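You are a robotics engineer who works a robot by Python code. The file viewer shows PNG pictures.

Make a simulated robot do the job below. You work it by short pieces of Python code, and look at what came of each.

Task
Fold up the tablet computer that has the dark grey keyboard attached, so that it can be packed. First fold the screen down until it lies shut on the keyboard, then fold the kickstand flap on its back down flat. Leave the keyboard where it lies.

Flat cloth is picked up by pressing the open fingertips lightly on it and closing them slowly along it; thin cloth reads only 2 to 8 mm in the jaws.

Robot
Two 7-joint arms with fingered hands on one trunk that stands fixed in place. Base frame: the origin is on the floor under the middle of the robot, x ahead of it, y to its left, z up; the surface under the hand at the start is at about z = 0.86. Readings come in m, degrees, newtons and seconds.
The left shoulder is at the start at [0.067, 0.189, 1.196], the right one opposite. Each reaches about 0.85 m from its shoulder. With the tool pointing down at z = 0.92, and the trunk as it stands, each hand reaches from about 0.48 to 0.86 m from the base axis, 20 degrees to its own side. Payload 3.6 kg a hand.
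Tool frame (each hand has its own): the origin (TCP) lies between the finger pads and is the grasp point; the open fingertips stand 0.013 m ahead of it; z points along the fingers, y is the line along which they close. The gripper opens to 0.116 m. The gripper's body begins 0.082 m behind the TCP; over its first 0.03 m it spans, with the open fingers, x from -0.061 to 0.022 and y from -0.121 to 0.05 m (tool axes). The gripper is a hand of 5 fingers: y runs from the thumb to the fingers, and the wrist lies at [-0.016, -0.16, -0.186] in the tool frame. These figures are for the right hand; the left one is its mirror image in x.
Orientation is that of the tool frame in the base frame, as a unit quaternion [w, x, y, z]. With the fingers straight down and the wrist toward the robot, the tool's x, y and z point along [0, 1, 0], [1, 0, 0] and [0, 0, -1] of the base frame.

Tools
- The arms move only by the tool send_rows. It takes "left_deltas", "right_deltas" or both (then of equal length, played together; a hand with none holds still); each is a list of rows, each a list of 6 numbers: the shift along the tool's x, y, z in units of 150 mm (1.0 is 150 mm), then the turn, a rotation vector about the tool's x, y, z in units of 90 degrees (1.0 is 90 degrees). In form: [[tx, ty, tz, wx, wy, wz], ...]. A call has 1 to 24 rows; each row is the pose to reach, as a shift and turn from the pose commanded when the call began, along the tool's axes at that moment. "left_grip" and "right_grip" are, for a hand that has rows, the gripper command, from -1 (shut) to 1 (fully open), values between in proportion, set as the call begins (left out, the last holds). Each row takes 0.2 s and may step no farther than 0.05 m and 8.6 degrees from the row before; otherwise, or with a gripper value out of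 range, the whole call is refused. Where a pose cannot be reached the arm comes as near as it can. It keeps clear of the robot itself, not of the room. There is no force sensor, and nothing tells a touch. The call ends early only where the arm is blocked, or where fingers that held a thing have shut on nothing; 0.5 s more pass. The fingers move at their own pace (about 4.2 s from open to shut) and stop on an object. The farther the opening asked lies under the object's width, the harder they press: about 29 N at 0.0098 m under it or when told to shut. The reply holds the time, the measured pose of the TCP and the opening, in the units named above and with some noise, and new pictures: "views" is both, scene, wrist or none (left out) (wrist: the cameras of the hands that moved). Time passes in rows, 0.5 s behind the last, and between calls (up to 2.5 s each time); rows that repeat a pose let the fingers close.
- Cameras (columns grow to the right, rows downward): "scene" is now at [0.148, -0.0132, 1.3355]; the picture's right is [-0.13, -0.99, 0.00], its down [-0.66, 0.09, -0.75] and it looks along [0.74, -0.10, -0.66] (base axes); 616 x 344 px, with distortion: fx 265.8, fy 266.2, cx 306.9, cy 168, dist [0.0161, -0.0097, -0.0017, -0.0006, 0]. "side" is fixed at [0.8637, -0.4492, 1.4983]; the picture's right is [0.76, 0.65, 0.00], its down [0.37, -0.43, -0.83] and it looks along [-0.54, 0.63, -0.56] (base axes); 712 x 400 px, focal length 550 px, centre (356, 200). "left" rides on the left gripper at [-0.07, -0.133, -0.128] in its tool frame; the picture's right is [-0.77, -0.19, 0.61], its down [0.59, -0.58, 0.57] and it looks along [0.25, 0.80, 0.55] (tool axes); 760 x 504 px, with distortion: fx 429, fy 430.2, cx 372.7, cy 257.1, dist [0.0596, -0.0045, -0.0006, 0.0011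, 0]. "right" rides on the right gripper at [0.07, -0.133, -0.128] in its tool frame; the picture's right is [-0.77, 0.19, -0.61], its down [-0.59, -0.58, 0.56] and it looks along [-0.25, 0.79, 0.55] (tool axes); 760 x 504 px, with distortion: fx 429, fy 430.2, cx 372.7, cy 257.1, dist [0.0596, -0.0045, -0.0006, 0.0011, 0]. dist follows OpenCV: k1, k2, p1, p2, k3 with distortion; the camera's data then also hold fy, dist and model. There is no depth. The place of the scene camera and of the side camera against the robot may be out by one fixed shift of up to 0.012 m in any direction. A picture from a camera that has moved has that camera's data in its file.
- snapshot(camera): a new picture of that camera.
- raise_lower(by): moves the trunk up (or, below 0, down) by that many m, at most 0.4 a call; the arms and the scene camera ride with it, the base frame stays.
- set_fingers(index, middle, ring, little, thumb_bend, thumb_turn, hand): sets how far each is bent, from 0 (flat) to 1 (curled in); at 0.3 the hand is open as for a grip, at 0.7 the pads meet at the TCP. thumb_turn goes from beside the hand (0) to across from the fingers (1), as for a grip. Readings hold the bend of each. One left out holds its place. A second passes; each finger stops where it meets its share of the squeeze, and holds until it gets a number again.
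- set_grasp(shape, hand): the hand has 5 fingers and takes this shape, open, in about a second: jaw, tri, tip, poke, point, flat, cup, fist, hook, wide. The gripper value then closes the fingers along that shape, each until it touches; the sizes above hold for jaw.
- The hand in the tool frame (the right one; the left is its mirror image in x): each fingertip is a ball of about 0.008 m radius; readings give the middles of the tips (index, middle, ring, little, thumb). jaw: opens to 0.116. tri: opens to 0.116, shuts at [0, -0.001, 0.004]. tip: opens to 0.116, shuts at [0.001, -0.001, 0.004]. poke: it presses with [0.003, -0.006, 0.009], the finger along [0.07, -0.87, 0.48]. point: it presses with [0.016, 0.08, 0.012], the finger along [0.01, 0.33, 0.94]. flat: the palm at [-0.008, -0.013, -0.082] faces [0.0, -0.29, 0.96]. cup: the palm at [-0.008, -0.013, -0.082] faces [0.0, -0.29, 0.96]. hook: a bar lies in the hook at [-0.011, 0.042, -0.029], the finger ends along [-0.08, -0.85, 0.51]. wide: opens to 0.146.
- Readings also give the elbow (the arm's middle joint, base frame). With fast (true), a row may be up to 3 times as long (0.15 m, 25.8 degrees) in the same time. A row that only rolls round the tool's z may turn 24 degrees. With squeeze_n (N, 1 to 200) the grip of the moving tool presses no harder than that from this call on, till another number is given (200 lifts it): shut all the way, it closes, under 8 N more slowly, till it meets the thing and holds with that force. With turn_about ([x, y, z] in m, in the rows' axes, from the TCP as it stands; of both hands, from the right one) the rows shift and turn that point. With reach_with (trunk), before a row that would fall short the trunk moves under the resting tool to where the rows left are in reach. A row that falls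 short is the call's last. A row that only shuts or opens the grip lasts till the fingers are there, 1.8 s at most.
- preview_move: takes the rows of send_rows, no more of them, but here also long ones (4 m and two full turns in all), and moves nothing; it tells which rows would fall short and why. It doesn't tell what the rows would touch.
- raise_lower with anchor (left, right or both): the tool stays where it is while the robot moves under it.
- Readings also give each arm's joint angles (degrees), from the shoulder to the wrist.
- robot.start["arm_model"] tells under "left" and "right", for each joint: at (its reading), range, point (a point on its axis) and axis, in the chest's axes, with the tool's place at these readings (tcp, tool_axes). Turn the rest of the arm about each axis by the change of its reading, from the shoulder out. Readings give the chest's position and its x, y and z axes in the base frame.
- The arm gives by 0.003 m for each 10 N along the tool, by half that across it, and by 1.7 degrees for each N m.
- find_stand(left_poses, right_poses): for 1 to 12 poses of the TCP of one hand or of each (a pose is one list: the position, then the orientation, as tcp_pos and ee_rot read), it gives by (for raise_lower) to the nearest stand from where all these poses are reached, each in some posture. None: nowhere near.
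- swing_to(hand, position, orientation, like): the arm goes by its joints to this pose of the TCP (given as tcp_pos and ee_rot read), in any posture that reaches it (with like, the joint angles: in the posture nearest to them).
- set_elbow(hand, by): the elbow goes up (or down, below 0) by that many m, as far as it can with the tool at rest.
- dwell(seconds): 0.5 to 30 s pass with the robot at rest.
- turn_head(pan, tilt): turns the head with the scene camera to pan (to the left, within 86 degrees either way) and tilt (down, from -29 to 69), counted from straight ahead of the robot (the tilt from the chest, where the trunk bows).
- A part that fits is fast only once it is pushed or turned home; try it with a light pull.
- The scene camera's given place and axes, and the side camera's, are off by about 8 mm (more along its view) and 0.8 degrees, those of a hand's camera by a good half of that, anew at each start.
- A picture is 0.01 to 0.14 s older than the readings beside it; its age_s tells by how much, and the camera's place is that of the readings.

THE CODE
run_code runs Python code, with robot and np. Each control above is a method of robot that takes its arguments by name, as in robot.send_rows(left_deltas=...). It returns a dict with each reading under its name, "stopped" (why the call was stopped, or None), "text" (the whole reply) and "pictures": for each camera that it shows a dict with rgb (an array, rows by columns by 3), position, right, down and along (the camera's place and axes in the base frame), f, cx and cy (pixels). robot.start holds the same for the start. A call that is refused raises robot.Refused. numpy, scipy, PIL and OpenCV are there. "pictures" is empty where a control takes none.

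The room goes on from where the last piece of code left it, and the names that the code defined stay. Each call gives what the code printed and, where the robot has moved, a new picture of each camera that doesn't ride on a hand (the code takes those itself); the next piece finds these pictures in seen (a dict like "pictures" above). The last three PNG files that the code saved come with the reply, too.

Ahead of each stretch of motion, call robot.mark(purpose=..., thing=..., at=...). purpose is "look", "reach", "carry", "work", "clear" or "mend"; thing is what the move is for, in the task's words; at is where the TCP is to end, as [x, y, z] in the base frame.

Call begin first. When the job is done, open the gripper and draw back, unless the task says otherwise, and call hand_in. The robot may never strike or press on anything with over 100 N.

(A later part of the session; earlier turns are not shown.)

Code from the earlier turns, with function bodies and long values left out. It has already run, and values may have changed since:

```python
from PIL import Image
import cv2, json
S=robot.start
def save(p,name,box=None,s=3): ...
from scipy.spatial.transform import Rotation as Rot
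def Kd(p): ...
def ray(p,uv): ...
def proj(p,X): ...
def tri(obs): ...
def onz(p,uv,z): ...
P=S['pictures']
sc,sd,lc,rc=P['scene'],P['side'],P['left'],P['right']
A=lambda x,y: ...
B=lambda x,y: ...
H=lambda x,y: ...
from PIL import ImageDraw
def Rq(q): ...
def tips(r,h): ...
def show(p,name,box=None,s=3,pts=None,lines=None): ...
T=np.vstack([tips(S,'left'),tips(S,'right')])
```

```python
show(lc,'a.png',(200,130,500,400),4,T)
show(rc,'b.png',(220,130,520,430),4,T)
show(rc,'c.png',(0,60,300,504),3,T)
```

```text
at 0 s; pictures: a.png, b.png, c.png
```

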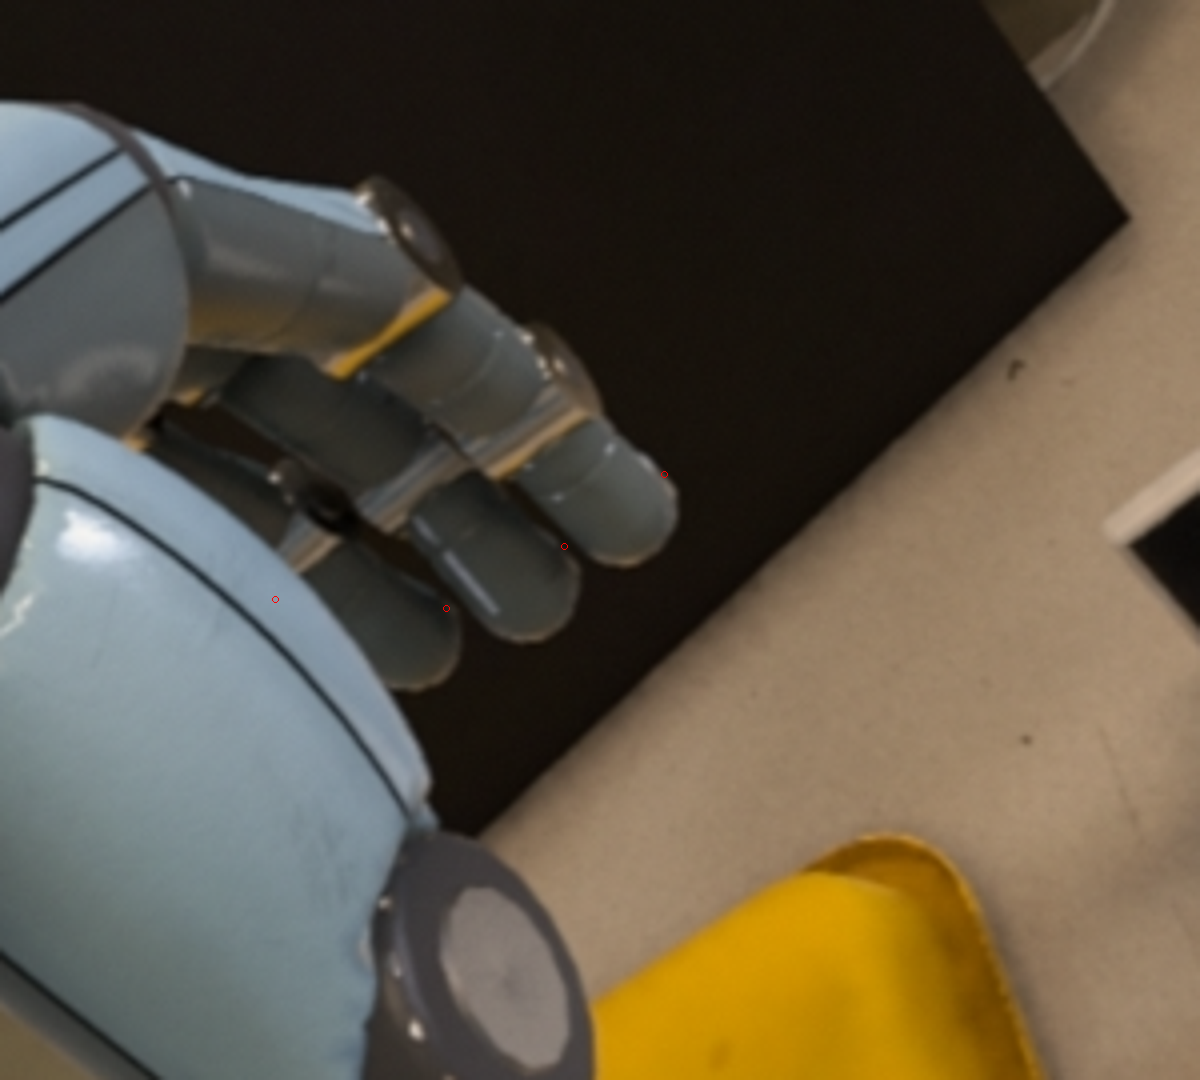

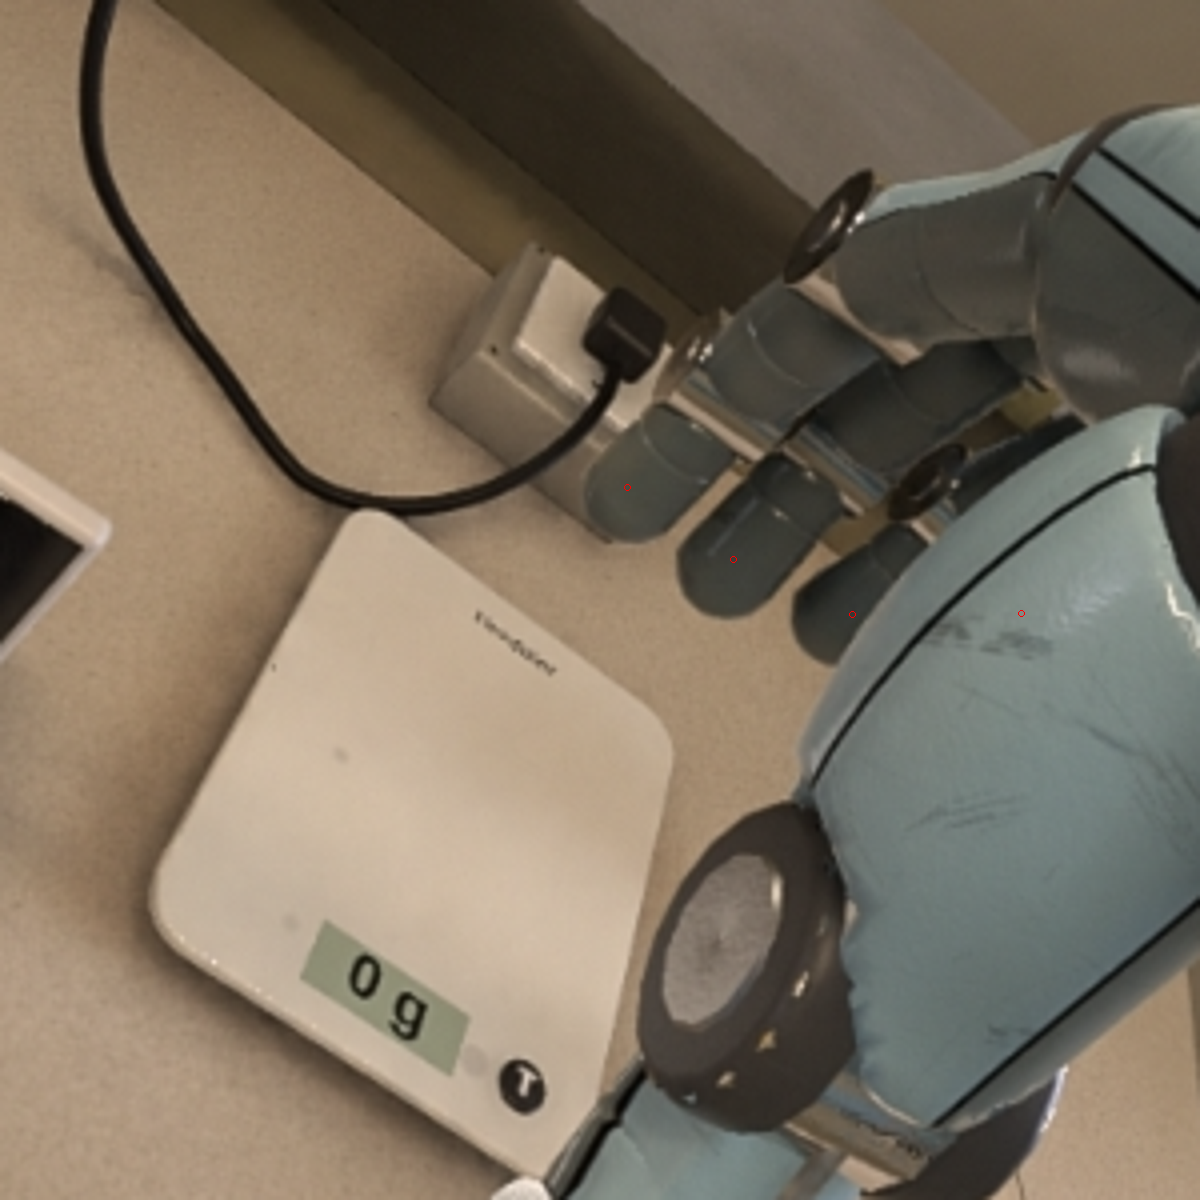

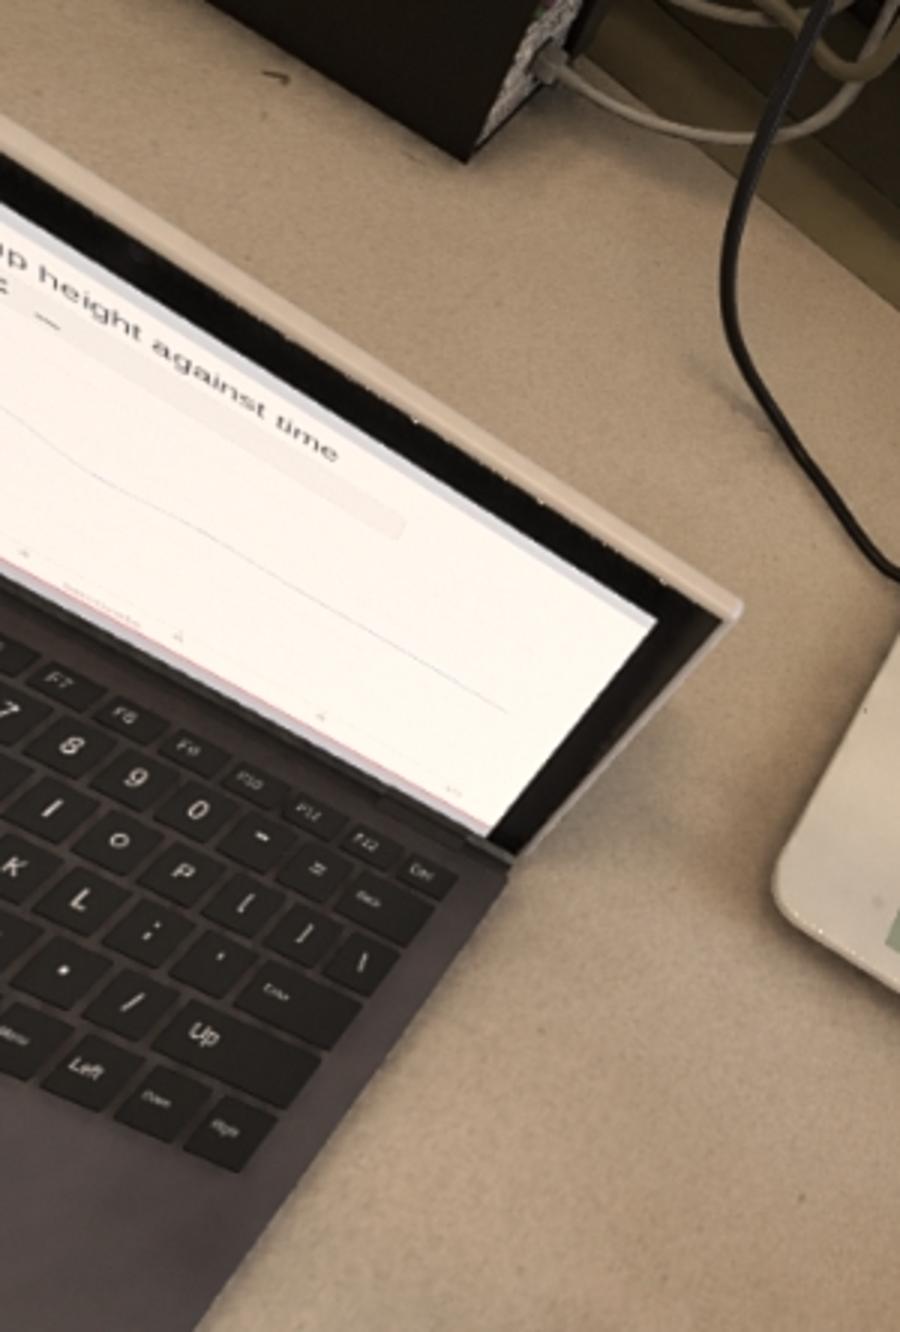

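```python
from scipy.optimize import least_squares
def cr(x0,y0,s): return lambda x,y:(x0+x/s-.5,y0+y/s-.5)
C=cr(460,0,3);D=cr(0,60,3);La=cr(200,130,4);Rb=cr(220,130,4);Sa=cr(0,0,3);Db=cr(150,0,4)
feat={
'k8':dict(left=C(795,817),right=D(72,746)),
'k9':dict(left=C(855,778),right=D(136,777)),
'kI':dict(left=C(884,833),right=D(52,809)),
'pc':dict(left=C(68,552),right=D(465,162)),
'mark':dict(left=La(1015,368),right=D(278,77)),
'time':dict(left=C(768,373),right=D(338,458)),
'box':dict(left=C(556,125),right=Rb(431,403),scene=A(893,170)),
'dTL':dict(left=C(125,797),scene=A(213,284)),
'dBL':dict(left=C(298,1014),scene=A(311,557)),
'dTR':dict(right=D(657,622),scene=A(888,220)),
'dBR':dict(right=D(486,838),scene=A(845,492)),
'ctrl':dict(left=C(541,1315),scene=A(293,760)),
'rk':dict(right=D(238,1172),scene=A(908,675),side=B(316,850)),
'tpFL':dict(scene=A(561,895),side=B(445,478)),
'tpFR':dict(scene=A(808,857),side=B(274,626)),
'tpBR':dict(scene=A(785,741),side=B(384,696)),
'btn':dict(left=C(396,527),scene=A(452,216),side=B(876,224)),
'TL':dict(scene=A(159,245),side=B(1038,79),left=C(50,787)),
'TR':dict(scene=A(926,178),side=B(498,577),right=D(741,608)),
'FL':dict(scene=A(252,973),side=B(600,320)),
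'FR':dict(scene=A(1003,851),side=B(97,746)),
'BL':dict(scene=A(286,574),left=C(279,1052)),
'BR':dict(scene=A(876,502),right=D(508,876)),
'Tbtn':dict(right=Rb(522,1086),scene=Sa(1219,435)),
}
TLt,TRt=tips(S,'left'),tips(S,'right')
known=[('scene',Sa(375,208),TLt[0]),('scene',Sa(328,210),TLt[1]),('scene',Sa(277,202),TLt[2]),('scene',Sa(188,368),TLt[4]),
('scene',Sa(1168,162),TRt[0]),('scene',Sa(1202,158),TRt[1]),('scene',Sa(1236,148),TRt[2]),('scene',Sa(1308,270),TRt[4]),
('side',Db(1312,390),TLt[0]),('side',Db(1012,282),TLt[4]),('side',Db(530,997),TRt[0]),('side',Db(465,1040),TRt[1]),('side',Db(395,1062),TRt[2]),('side',Db(320,1022),TRt[3]),
('left',La(622,510),TLt[0]),('left',La(525,586),TLt[1]),('left',La(408,638),TLt[2]),
('right',Rb(638,490),TRt[0]),('right',Rb(730,565),TRt[1]),('right',Rb(845,615),TRt[2])]
cams=['scene','side','left','right']
def adj(p,c):
    q=dict(p);R0=np.array([p['right'],p['down'],p['along']]).T
    R1=R0@Rot.from_rotvec(c[3:]).as_matrix()
    q['position']=np.array(p['position'])+R0@c[:3];q['right'],q['down'],q['along']=R1.T
    return q
names=list(feat)
X0=np.array([tri([(P[c],uv) for c,uv in feat[n].items()])[0] for n in names])
def res(x):
    cs={c:x[6*i:6*i+6] for i,c in enumerate(cams)};Q={c:adj(P[c],cs[c]) for c in cams}
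    X=x[24:].reshape(-1,3);r=[]
    for n,Xi in zip(names,X):
        for c,uv in feat[n].items(): r+=list((proj(Q[c],Xi)[0]-uv)/.6)
    for c,uv,Xi in known: r+=list((proj(Q[c],Xi)[0]-uv)/(1.5 if c=='scene' else 2.5))
    for c in cams:
        st,sr=(.008,.009) if c in('scene','side') else (.0035,.005)
        r+=list(cs[c][:3]/st)+list(cs[c][3:]/sr)
    return np.array(r)
sol=least_squares(res,np.r_[np.zeros(24),X0.ravel()],loss='soft_l1')
CAL={c:sol.x[6*i:6*i+6] for i,c in enumerate(cams)}
for c in cams: print(c,CAL[c][:3],np.degrees(CAL[c][3:]))
XF=dict(zip(names,sol.x[24:].reshape(-1,3)))
for n in names: print(n,XF[n])
print(np.round(sol.fun,1))
Q={c:adj(P[c],CAL[c]) for c in cams}
```

```text
scene [ 0.0051  0.011  -0.0048] [-0.4539  0.0531  0.3245]
side [-0.0081  0.0025  0.0072] [-0.242   0.0883 -0.4597]
left [ 0.0048 -0.0044 -0.0004] [0.125  0.2523 0.4453]
right [-0.0001 -0.0004 -0.0019] [ 0.0643  0.0422 -0.2073]
k8 [ 0.5901 -0.0302  0.8748]
k9 [ 0.5903 -0.0489  0.8767]
kI [ 0.5715 -0.0405  0.8752]
pc [0.9508 0.0744 0.865 ]
mark [0.9237 0.1503 0.8586]
time [ 0.5977 -0.0581  1.0368]
box [ 0.9954 -0.2462  0.858 ]
dTL [0.588  0.1231 1.0529]
dBL [0.6165 0.1256 0.8818]
dTR [ 0.5952 -0.1407  1.0546]
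dBR [ 0.631  -0.1388  0.8773]
ctrl [0.499  0.1228 0.8766]
rk [ 0.5129 -0.1441  0.8716]
tpFL [0.4259 0.0145 0.8671]
tpFR [ 0.4297 -0.0838  0.8668]
tpBR [ 0.4849 -0.0832  0.8709]
btn [0.5925 0.0314 1.0719]
TL [0.5894 0.137  1.0709]
TR [ 0.5997 -0.1548  1.071 ]
FL [0.4107 0.1308 0.8655]
FR [ 0.422  -0.1621  0.8662]
BL [0.6118 0.1391 0.8755]
BR [ 0.6241 -0.1526  0.8755]
Tbtn [ 0.6913 -0.3708  0.8823]
[-0.1 -0.1 -0.1  0.1 -0.1 -0.1 -0.1  0.1  0.1  0.2  0.1 -0.2 -0.1 -0.1
 -0.   0.1 -0.1 -0.1 -0.1  0.1  0.2  0.2  0.2 -0.3  0.3  0.4  0.4 -0.2
 -0.5 -0.5  0.  -0.2 -0.3  0.4 -0.   0.1  0.2 -0.2 -0.1 -0.3  0.8  0.5
 -0.  -0.1  0.3  0.2  0.  -0.1 -0.1  0.1  0.1  0.4  0.1 -0.1  0.9 -0.2
  0.2  0.1  0.2 -0.1  0.   0.   0.  -0.  -0.2 -0.1 -0.1  0.1 -0.1 -0.3
 -0.5  0.6 -0.2  0.1  0.5 -0.2 -0.1 -0.  -0.2  0.2  0.  -0.5 -0.   0.1
 -0.1  0.1 -0.4 -0.3 -0.4  0.3  0.1  0.   0.1 -0.  -0.4  0.4  0.1 -0.3
 -0.3 -0.2  0.   0.1 -0.2 -0.2  0.7  0.1 -0.5  0.1  0.  -0.2 -0.2 -0.1
  1.  -0.5 -0.2  0.3 -0.2  0.2  0.3 -0.3 -0.3  0.1  0.4 -0.   0.2 -0.
 -0.4 -0.2 -0.2 -0.3 -0.3 -0.4 -0.1  0.5  0.2 -0.  -0.1 -0.4 -0.   0.7
 -1.1  0.3  0.2 -0.1  0.5  0.4  0.6  1.4 -0.6 -0.9  0.1  0.6 -1.   0.3
  0.9 -0.5  0.2 -0.9  1.4 -1.3 -0.1  0.4  0.9  1.6 -0.  -0.1 -0.6  0.2
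  0.1 -0.7]
at 0 s; pictures: none, as the robot has not moved
```

```python
yaw=np.radians(2.3);U=np.array([np.cos(yaw),np.sin(yaw),0]);V=np.array([-np.sin(yaw),np.cos(yaw),0]);Z=np.array([0,0,1.])
O=(XF['BL']+XF['BR'])/2;O[2]=0
loc=lambda X:np.array([(X-O)@U,(X-O)@V,X[2]])
W=lambda u,v,z:O+u*U+v*V+z*Z
print(O)
for n in names: print(n,loc(XF[n]))
def onv(p,uv,v):
    o,d=ray(p,uv);t=(v-(o-O)@V)/(d@V);return loc(o+t*d)
for n,uv in dict(top=B(1044,82),hinge=B(1057,323),foot=B(1250,487),bot=B(1055,540)).items(): print(n,onv(Q['side'],uv,.146),onv(Q['side'],uv,.143))
for n,uv in dict(topb=B(508,583),topf=B(488,578),hinge=B(562,863),edge=B(560,878),edgef=B(540,878)).items(): print(n,onv(Q['side'],uv,-.146))
# shelf edge: planes through camera
def plane(p,a,b):
    o,d1=ray(p,a);_,d2=ray(p,b);n=np.cross(d1,d2);n/=np.linalg.norm(n);return n,n@o
pl=[plane(Q['side'],(712,122),(482,400)),plane(Q['right'],H(1365,0),H(1520,178)),plane(Q['left'],H(0,150),H(140,0))]
for y in(-.3,0,.3):
    M=np.array([[n[0],n[2]] for n,d in pl]);b=np.array([d-n[1]*y for n,d in pl]);print(y,np.linalg.lstsq(M,b,rcond=None)[:2])
pl=[plane(Q['right'],H(1113,0),H(1475,437)),plane(Q['left'],H(388,0),H(0,412))]
for n,d in pl: print([(x,round((d-n[0]*x)/n[2],3)) for x in(.7,.75,.8,.85)])
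sn=[robot.snapshot(camera='side') for i in range(6)]
print(sn[0].keys())
avg=dict(Q['side']);avg['rgb']=np.mean([s['pictures']['side']['rgb'] for s in sn],0).astype(np.uint8)
show(avg,'a.png',(340,180,570,400),6)
```

```text
[ 0.618  -0.0068  0.    ]
k8 [-0.0288 -0.0223  0.8748]
k9 [-0.0294 -0.0409  0.8767]
kI [-0.0478 -0.0318  0.8752]
pc [0.3358 0.0678 0.865 ]
mark [0.3117 0.1447 0.8586]
time [-0.0224 -0.0504  1.0368]
box [ 0.3675 -0.2544  0.858 ]
dTL [-0.0247  0.131   1.0529]
dBL [0.0038 0.1323 0.8818]
dTR [-0.0281 -0.1329  1.0546]
dBR [ 0.0077 -0.1324  0.8773]
ctrl [-0.1137  0.1343  0.8766]
rk [-0.1105 -0.133   0.8716]
tpFL [-0.1911  0.029   0.8671]
tpFR [-0.1912 -0.0694  0.8668]
tpBR [-0.136  -0.071   0.8709]
btn [-0.0239  0.0392  1.0719]
TL [-0.0228  0.1448  1.0709]
TR [-0.0242 -0.1472  1.071 ]
FL [-0.2015  0.1458  0.8655]
FR [-0.202  -0.1474  0.8662]
BL [-0.0003  0.146   0.8755]
BR [ 0.0003 -0.146   0.8755]
Tbtn [ 0.0587 -0.3667  0.8823]
top [-0.0209  0.146   1.0698] [-0.0197  0.143   1.0719]
hinge [-0.0002  0.146   0.9733] [0.0009 0.143  0.9759]
foot [0.0795 0.146  0.9411] [0.0802 0.143  0.9438]
bot [0.0154 0.146  0.8727] [0.0165 0.143  0.8758]
topb [-0.0219 -0.146   1.0695]
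topf [-0.0285 -0.146   1.0669]
hinge [-0.0019 -0.146   0.9722]
edge [-0.0024 -0.146   0.9651]
edgef [-0.0093 -0.146   0.9591]
-0.3 (array([0.8256, 1.3771]), array([0.0001]))
0 (array([0.8333, 1.3815]), array([0.]))
0.3 (array([0.8409, 1.386 ]), array([0.0001]))
[(0.7, np.float64(1.331)), (0.75, np.float64(1.333)), (0.8, np.float64(1.334)), (0.85, np.float64(1.336))]
[(0.7, np.float64(1.324)), (0.75, np.float64(1.325)), (0.8, np.float64(1.326)), (0.85, np.float64(1.326))]
dict_keys(['stopped', 'text', 'taken', 'pictures'])
at 0 s; pictures: a.png
```

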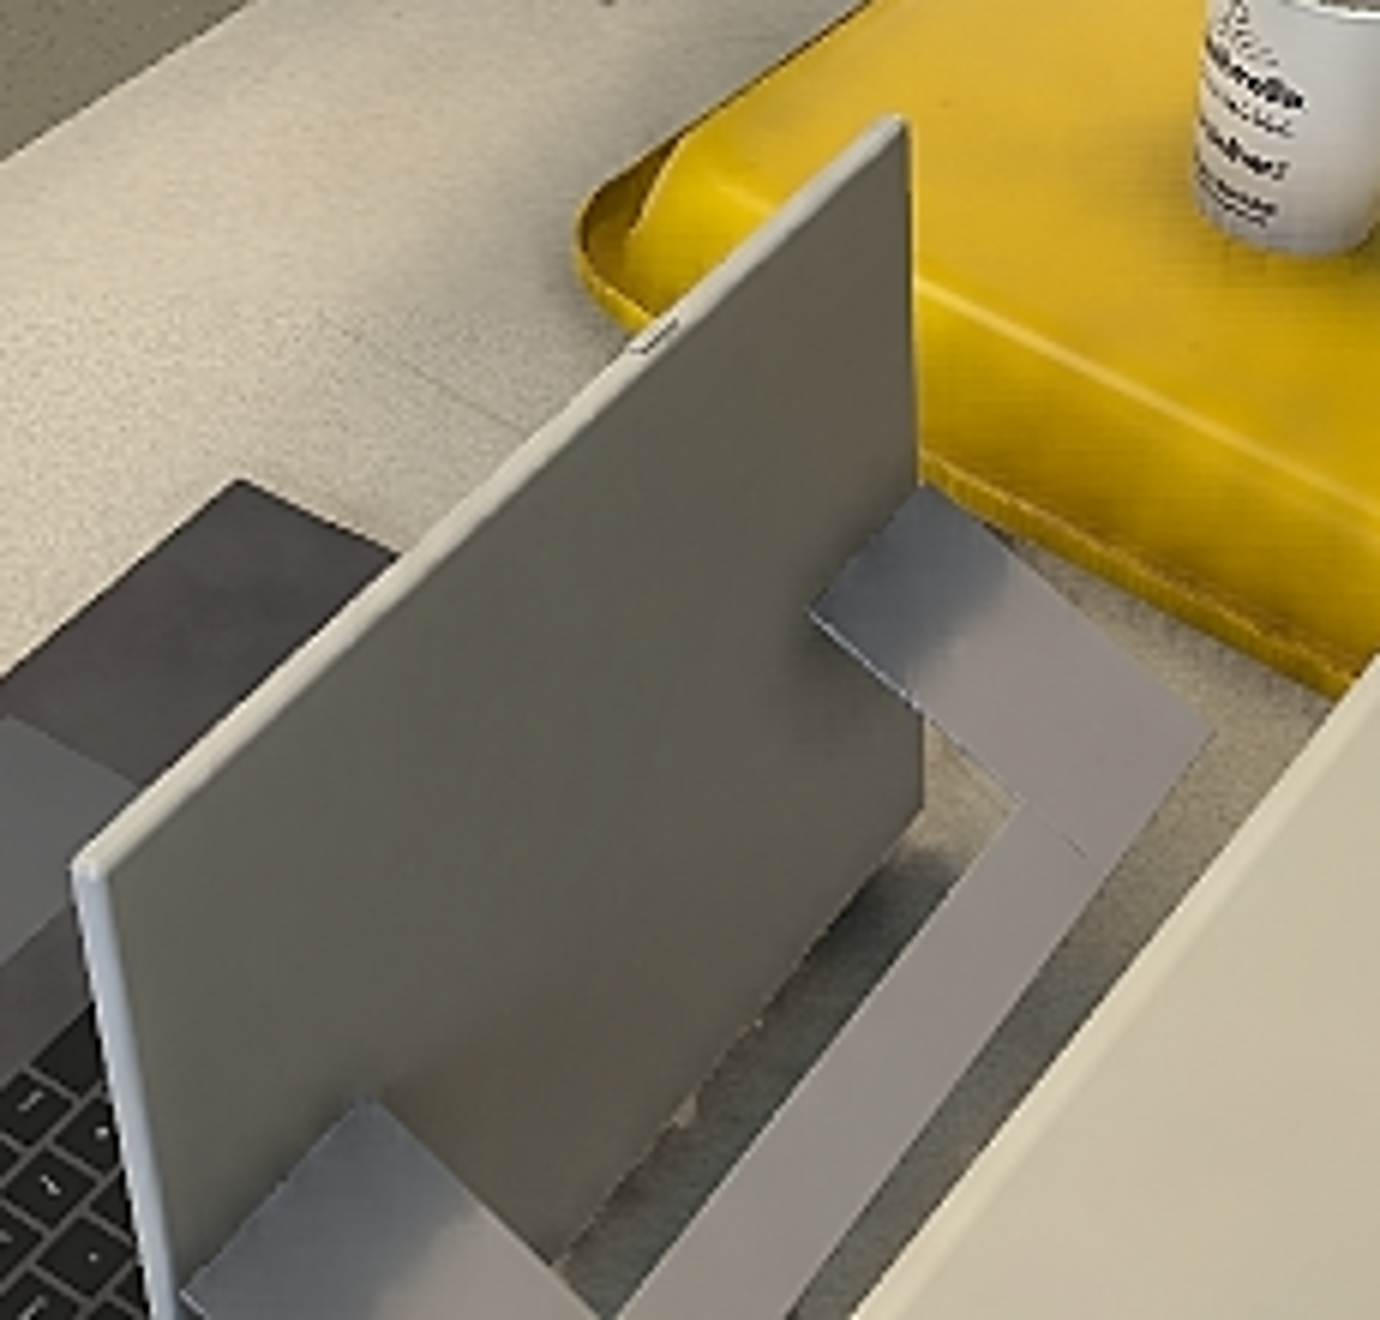

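```python
def Rtool(phi,psi=0,roll=0):
    f=np.radians(phi)
    y=np.cos(f)*U+np.sin(f)*Z; z=np.sin(f)*U-np.cos(f)*Z
    R=np.array([np.cross(y,z),y,z]).T
    return Rot.from_rotvec(np.radians(psi)*Z).as_matrix()@Rot.from_rotvec(np.radians(roll)*U).as_matrix()@R
def quat(R):
    q=Rot.from_matrix(R).as_quat();return [q[3],q[0],q[1],q[2]]
def rows(p0,R0,poses):
    return [list(map(float,np.r_[R0.T@(p-p0)/.15,Rot.from_matrix(R0.T@R).as_rotvec()/(np.pi/2)])) for p,R in poses]
HG=np.array([.007,.873])
def lidpt(th,r,n,v):
    t=np.radians(th);a=HG+r*np.array([-np.cos(t),np.sin(t)])+n*np.array([np.sin(t),np.cos(t)])
    return W(a[0],v,a[1])
AM=S['arm_model']['right']
def fk(q,st=S):
    R=np.eye(3);t=np.zeros(3);pts=[]
    for a0,a,p,ax in zip(AM['at'],q,AM['point'],AM['axis']):
        p=np.array(p);Ri=Rot.from_rotvec(np.radians(a-a0)*np.array(ax)).as_matrix()
        pts.append(R@p+t);t=t+R@(p-Ri@p);R=R@Ri
    Cc=np.array(st['chest axes']).T;c=np.array(st['chest position'])
    return c+Cc@(R@AM['tcp']+t),Cc@R@np.array(AM['tool_axes']).T,[c+Cc@p for p in pts]
rg=np.array(AM['range'])
def ik(p,R,q0,st=S):
    def f(q):
        a,b,_=fk(q,st);return np.r_[(a-p)*1000,np.degrees(Rot.from_matrix(b.T@R).as_rotvec())*3,(q-q0)*.01,(q-rg.mean(1))/(rg[:,1]-rg[:,0])*.6]
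    s=least_squares(f,np.clip(q0,rg[:,0]+.01,rg[:,1]-.01),bounds=(rg[:,0],rg[:,1]));return s.x,np.linalg.norm(s.fun[:6])
p0=np.array(S['right_tcp_pos']);R0=Rq(S['right_ee_rot'])
Ft=np.array([-.0005,.02,.0045])
q=np.array(S['right_joint angles']);poses=[]
for th,r,phi in [(80,.24,5),(80,.188,5),(65,.185,12),(50,.181,18),(35,.177,22),(20,.174,22),(10,.174,18),(-2.7,.174,10)]:
    R=Rtool(phi);p=lidpt(th,r,.0165,-.01)-R@Ft;poses.append((p,R))
    q,e=ik(p,R,q);print(th,p,q.round(),round(e,1),fk(q)[2][3],fk(q)[2][5])
print(robot.preview_move(right_deltas=rows(p0,R0,poses))['text'])
print(robot.find_stand(right_poses=[list(map(float,list(p)+quat(R))) for p,R in poses])['text'])
```

```text
80 [ 0.5796 -0.0178  1.115 ] [  75.   37.  -40.  114.   35. -103.   63.] 0.0 [ 0.3604 -0.2906  1.1466] [ 0.4046 -0.0411  1.2866]
80 [ 0.5887 -0.0175  1.0637] [ 70.  37. -44. 114.  29. -98.  64.] 0.0 [ 0.3511 -0.2976  1.1175] [ 0.4136 -0.0407  1.2354]
65 [ 0.5417 -0.0194  1.0479] [  64.   39.  -48.  128.   18. -102.   71.] 0.0 [ 0.3357 -0.3124  1.0904] [ 0.3471 -0.0434  1.1968]
50 [ 0.5013 -0.021   1.0204] [  58.   38.  -55.  138.    3. -106.   75.] 0.0 [ 0.317  -0.3194  1.0574] [ 0.2922 -0.0456  1.148 ]
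35 [ 0.4697 -0.0222  0.9847] [  51.   37.  -65.  141.  -12. -106.   76.] 0.0 [ 0.292  -0.3239  1.0223] [ 0.2522 -0.0472  1.0974]
20 [ 0.4474 -0.0231  0.9447] [  45.   37.  -70.  141.  -22. -104.   77.] 0.0 [ 0.2647 -0.3283  0.9934] [ 0.2299 -0.0481  1.0574]
10 [ 0.4366 -0.0236  0.9176] [  41.   36.  -69.  140.  -21. -103.   76.] 0.0 [ 0.2487 -0.3291  0.9787] [ 0.2275 -0.0482  1.0452]
-2.7 [ 0.4304 -0.0238  0.8822] [  38.   35.  -66.  137.  -14. -100.   75.] 0.0 [ 0.2374 -0.3288  0.969 ] [ 0.2411 -0.0477  1.0379]
every row is in reach
right fingertips at the last pose, as now bent (base frame): [[0.496, -0.013, 0.889], [0.497, -0.032, 0.889], [0.497, -0.05, 0.894], [0.494, -0.066, 0.913], [0.365, -0.027, 0.867]]
by: 0.0
at 0 s; pictures: scene, side
```

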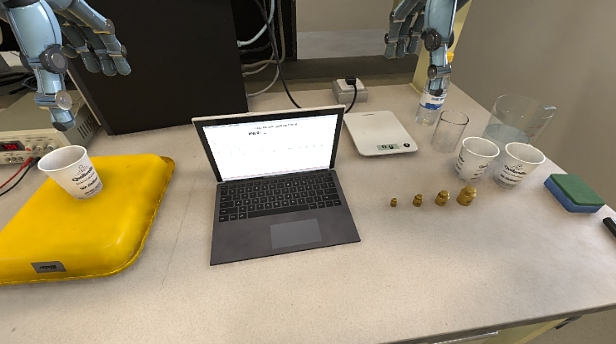

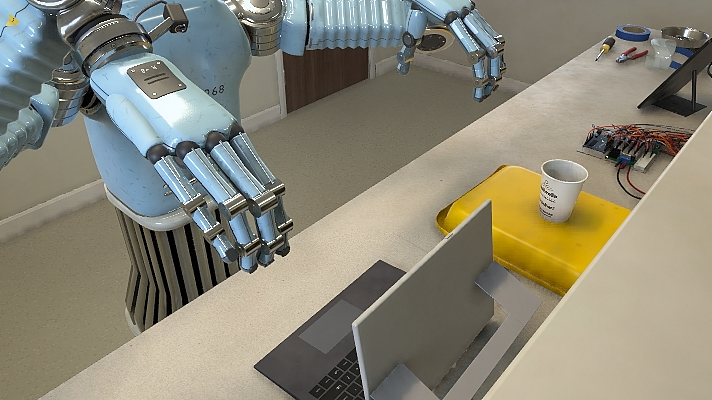

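```python
from scipy.spatial.transform import Slerp
cmd=[p0.copy(),R0.copy()]
def go(poses,**k):
    global last
    last=robot.send_rows(right_deltas=rows(cmd[0],cmd[1],poses),**k)
    cmd[0],cmd[1]=poses[-1][0].copy(),poses[-1][1].copy()
    print('stopped',last['stopped'],'t',last['time'],'err',np.array(last['right_tcp_pos'])-cmd[0],np.degrees(Rot.from_matrix(cmd[1].T@Rq(last['right_ee_rot'])).as_rotvec()))
    print('open',last['right_opening'],last['right_bend'],last['right_joint angles'],last['chest position'])
    print(np.array(last['right_fingertips']));print(np.array([loc(t) for t in tips(last,'right')]))
    return last
def ease(n): 
    t=np.arange(1,n+1)/n;return t*t*(3-2*t)
def bez(ctrl,R1,n):
    ctrl=[cmd[0]]+list(ctrl);sl=Slerp([0,1],Rot.from_matrix([cmd[1],R1]));out=[]
    for s in ease(n):
        c=[np.array(x) for x in ctrl]
        while len(c)>1: c=[(1-s)*a+s*b for a,b in zip(c,c[1:])]
        out.append((c[0],sl(s).as_matrix()))
    return out
VG=-.015
pre=lidpt(79.6,.232,.004,VG);Rpre=Rtool(6)
path=bez([lidpt(79.6,.30,.0,VG-.02),pre],Rpre,14)
print(robot.preview_move(right_deltas=rows(*cmd,path))['text'])
robot.mark(purpose='reach',thing='top edge of the tablet screen',at=list(map(float,lidpt(79.6,.188,.004,VG))))
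r=go(path,right_grip=-.5,views='both')
cal=lambda r,c:adj(r['pictures'][c],CAL[c])
print(r['pictures'].keys())
def lidlines(th):
    return [[lidpt(th,0,n,.146),lidpt(th,.2,n,.146),lidpt(th,.2,n,-.146),lidpt(th,0,n,-.146)] for n in(0,.0085)]
show(cal(r,'right'),'a.png',None,2,tips(r,'right'),lidlines(79.6))
show(cal(robot.snapshot(camera='side'),'side'),'b.png',(230,100,590,400),4,tips(r,'right'),lidlines(79.6))
```

```text
every row is in reach
right fingertips at the last pose, as now bent (base frame): [[0.654, -0.012, 1.103], [0.655, -0.031, 1.104], [0.655, -0.049, 1.109], [0.654, -0.065, 1.128], [0.522, -0.026, 1.091]]
stopped None t 3.2 err [-0.0001 -0.0001 -0.0005] [ 0.0881 -0.3627  0.0089]
open 0.0287 [0.6, 0.6, 0.6, 0.6, 0.6, 1.0] [78.5, 43.3, -47.9, 114.0, 37.5, -96.0, 68.9] [0.0285, -0.0004, 1.1872]
[[ 0.008   0.022   0.0041]
 [-0.0099  0.0222  0.0035]
 [-0.0266  0.0234 -0.0002]
 [-0.0445  0.0249 -0.0177]
 [ 0.0001 -0.0234  0.0037]]
[[-0.0087 -0.0071  1.0995]
 [-0.0086 -0.025   1.1003]
 [-0.0078 -0.0417  1.1042]
 [-0.0081 -0.0595  1.1218]
 [-0.0539 -0.015   1.0953]]
dict_keys(['scene', 'right'])
at 3 s; pictures: scene, side, a.png, b.png
```

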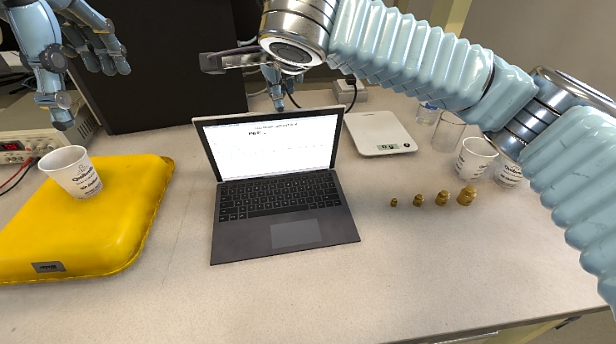

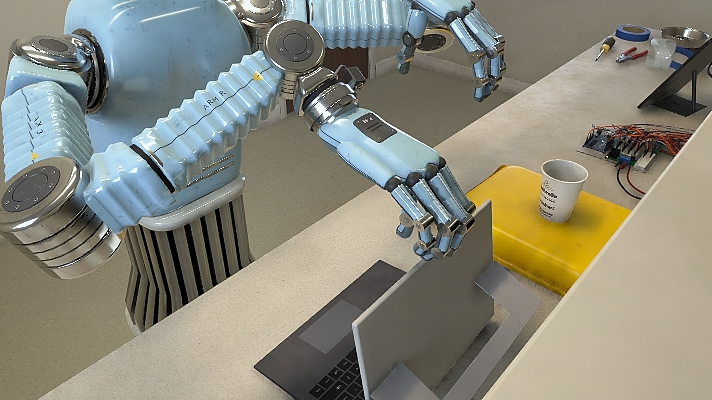

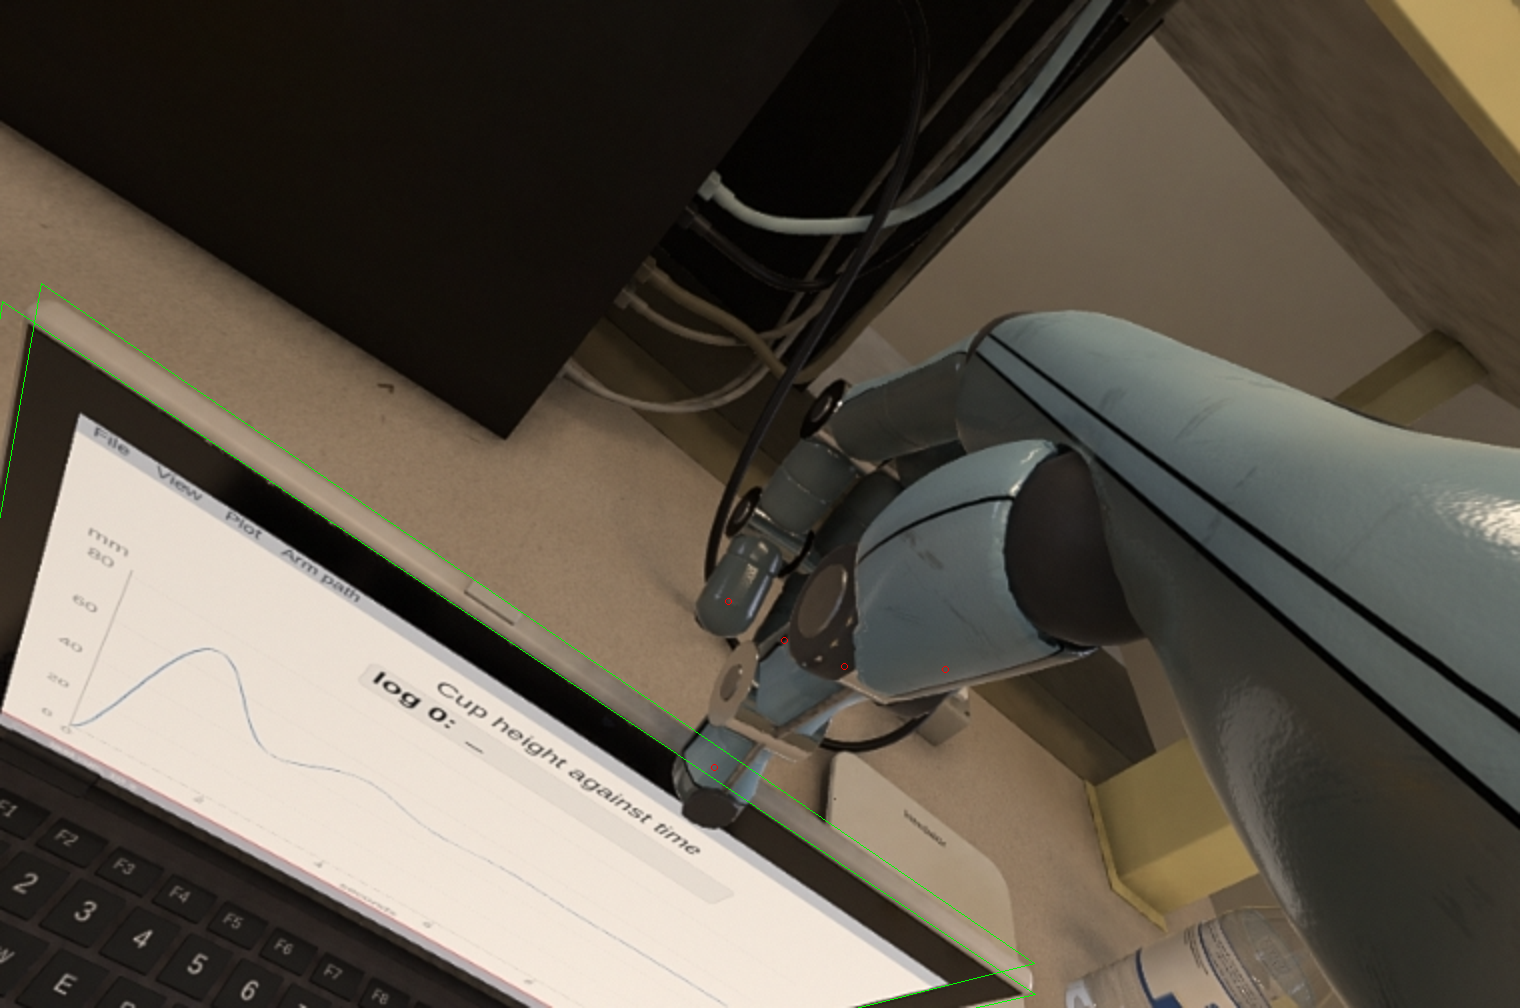

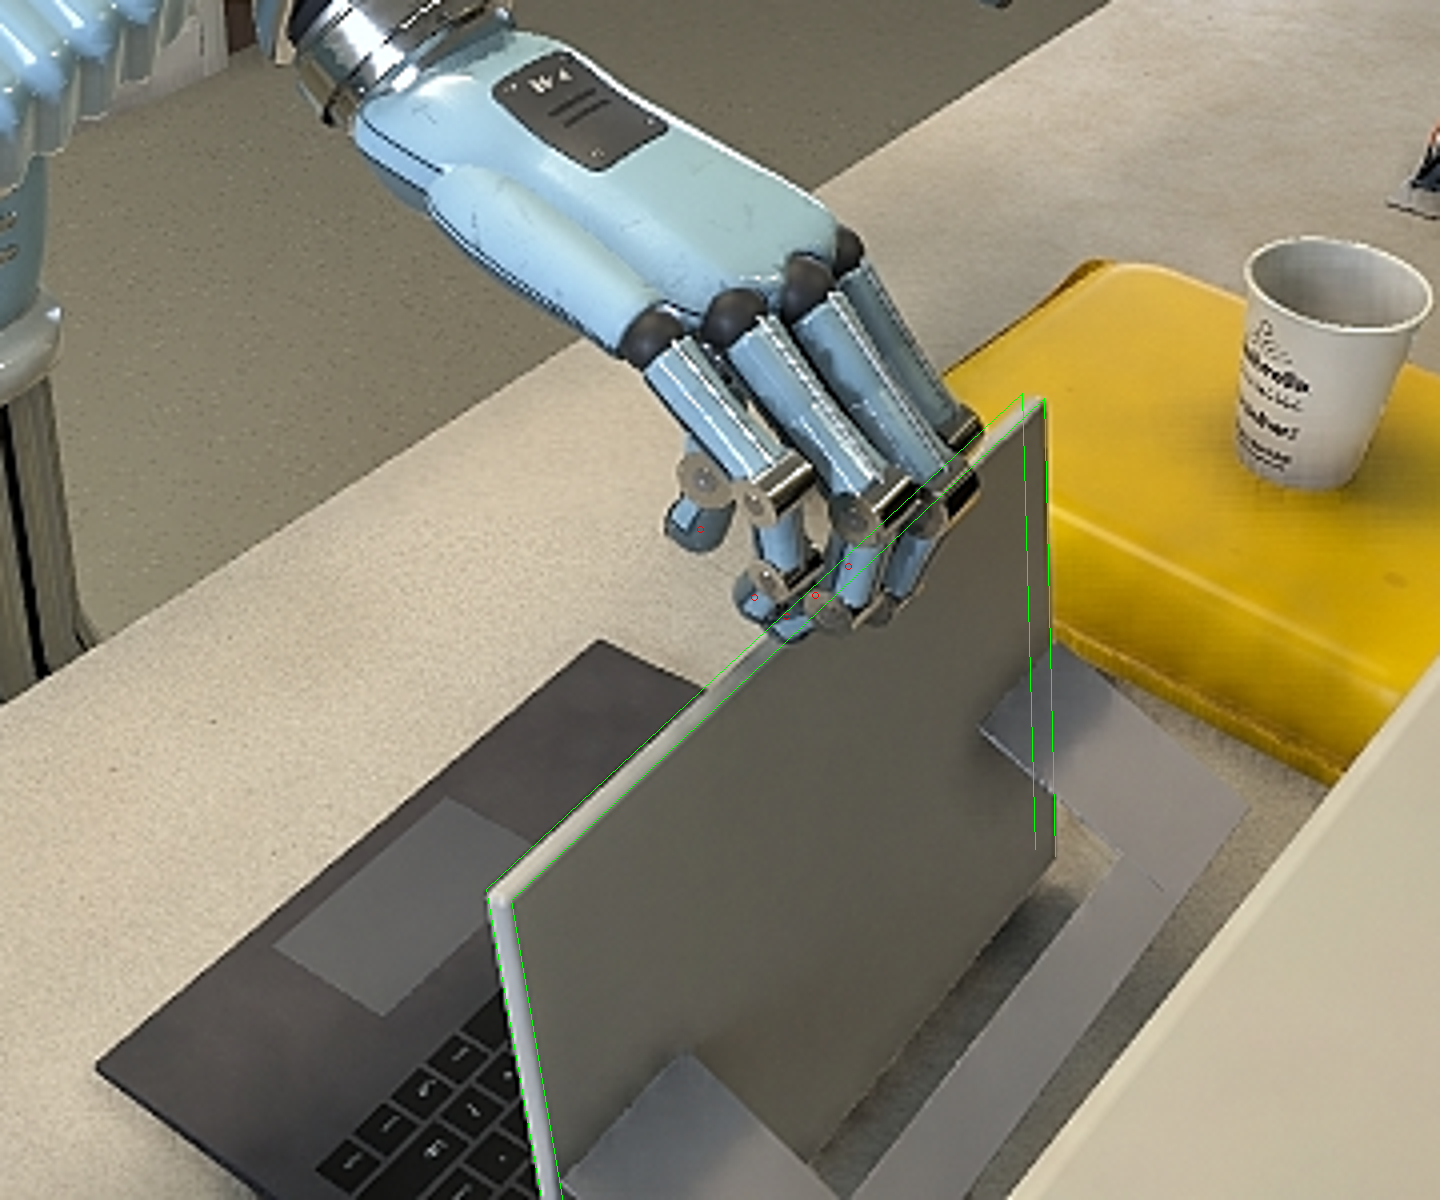

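```python
Ft=np.array([0,.0221,.0038])
def lidpose(th,r,phi,n=.0165):
    R=Rtool(phi);return (lidpt(th,r,n,VG)-R@Ft,R)
TH=[-3,10,20,35,50,65,79.6];RR=[.170,.171,.173,.177,.181,.185,.189];PH=[9,17,21,21,18,12,6]
arc=lambda th:lidpose(th,np.interp(th,TH,RR),np.interp(th,TH,PH))
path=[lidpose(79.6,.224,6,.026),lidpose(79.6,.21,6,.0255),lidpose(79.6,.198,6,.024),lidpose(79.6,.191,6,.0205)]+[arc(t) for t in(79.6,78,76,73.5,70.5,67.5,64.5,61.5,59.3,58)]
robot.mark(purpose='work',thing='tablet screen',at=list(map(float,arc(-2.7)[0])))
r=go(path,views='both')
KB=[[XF['BL'],XF['FL'],XF['FR'],XF['BR']]]
def look(r,th,extra=[]):
    global pr,ps,pd
    pr=cal(robot.snapshot(camera='right'),'right');ps=cal(robot.snapshot(camera='scene'),'scene');pd=cal(robot.snapshot(camera='side'),'side')
    L=lidlines(th)+KB+extra
    show(pr,'a.png',None,2,tips(r,'right'),L)
    show(pd,'b.png',(200,130,560,400),4,tips(r,'right'),L)
    show(ps,'c.png',(160,90,400,290),4,tips(r,'right'),L)
look(r,58)
```

```text
stopped None t 6.5 err [-0.0002  0.0003  0.0004] [ 0.0129 -0.295  -0.0266]
open 0.0287 [0.6, 0.6, 0.6, 0.6, 0.6, 1.0] [68.0, 44.6, -58.5, 134.1, 16.6, -101.7, 81.7] [0.0285, -0.0004, 1.1875]
[[ 0.0091  0.0223  0.0053]
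 [-0.0095  0.0221  0.0047]
 [-0.0266  0.0234 -0.0002]
 [-0.0445  0.0249 -0.0177]
 [ 0.0001 -0.0234  0.0037]]
[[-0.0756 -0.0056  1.036 ]
 [-0.076  -0.0242  1.0366]
 [-0.076  -0.0413  1.0418]
 [-0.079  -0.0591  1.0592]
 [-0.1202 -0.0146  1.0259]]
at 7 s; pictures: scene, side, a.png, b.png, c.png
```

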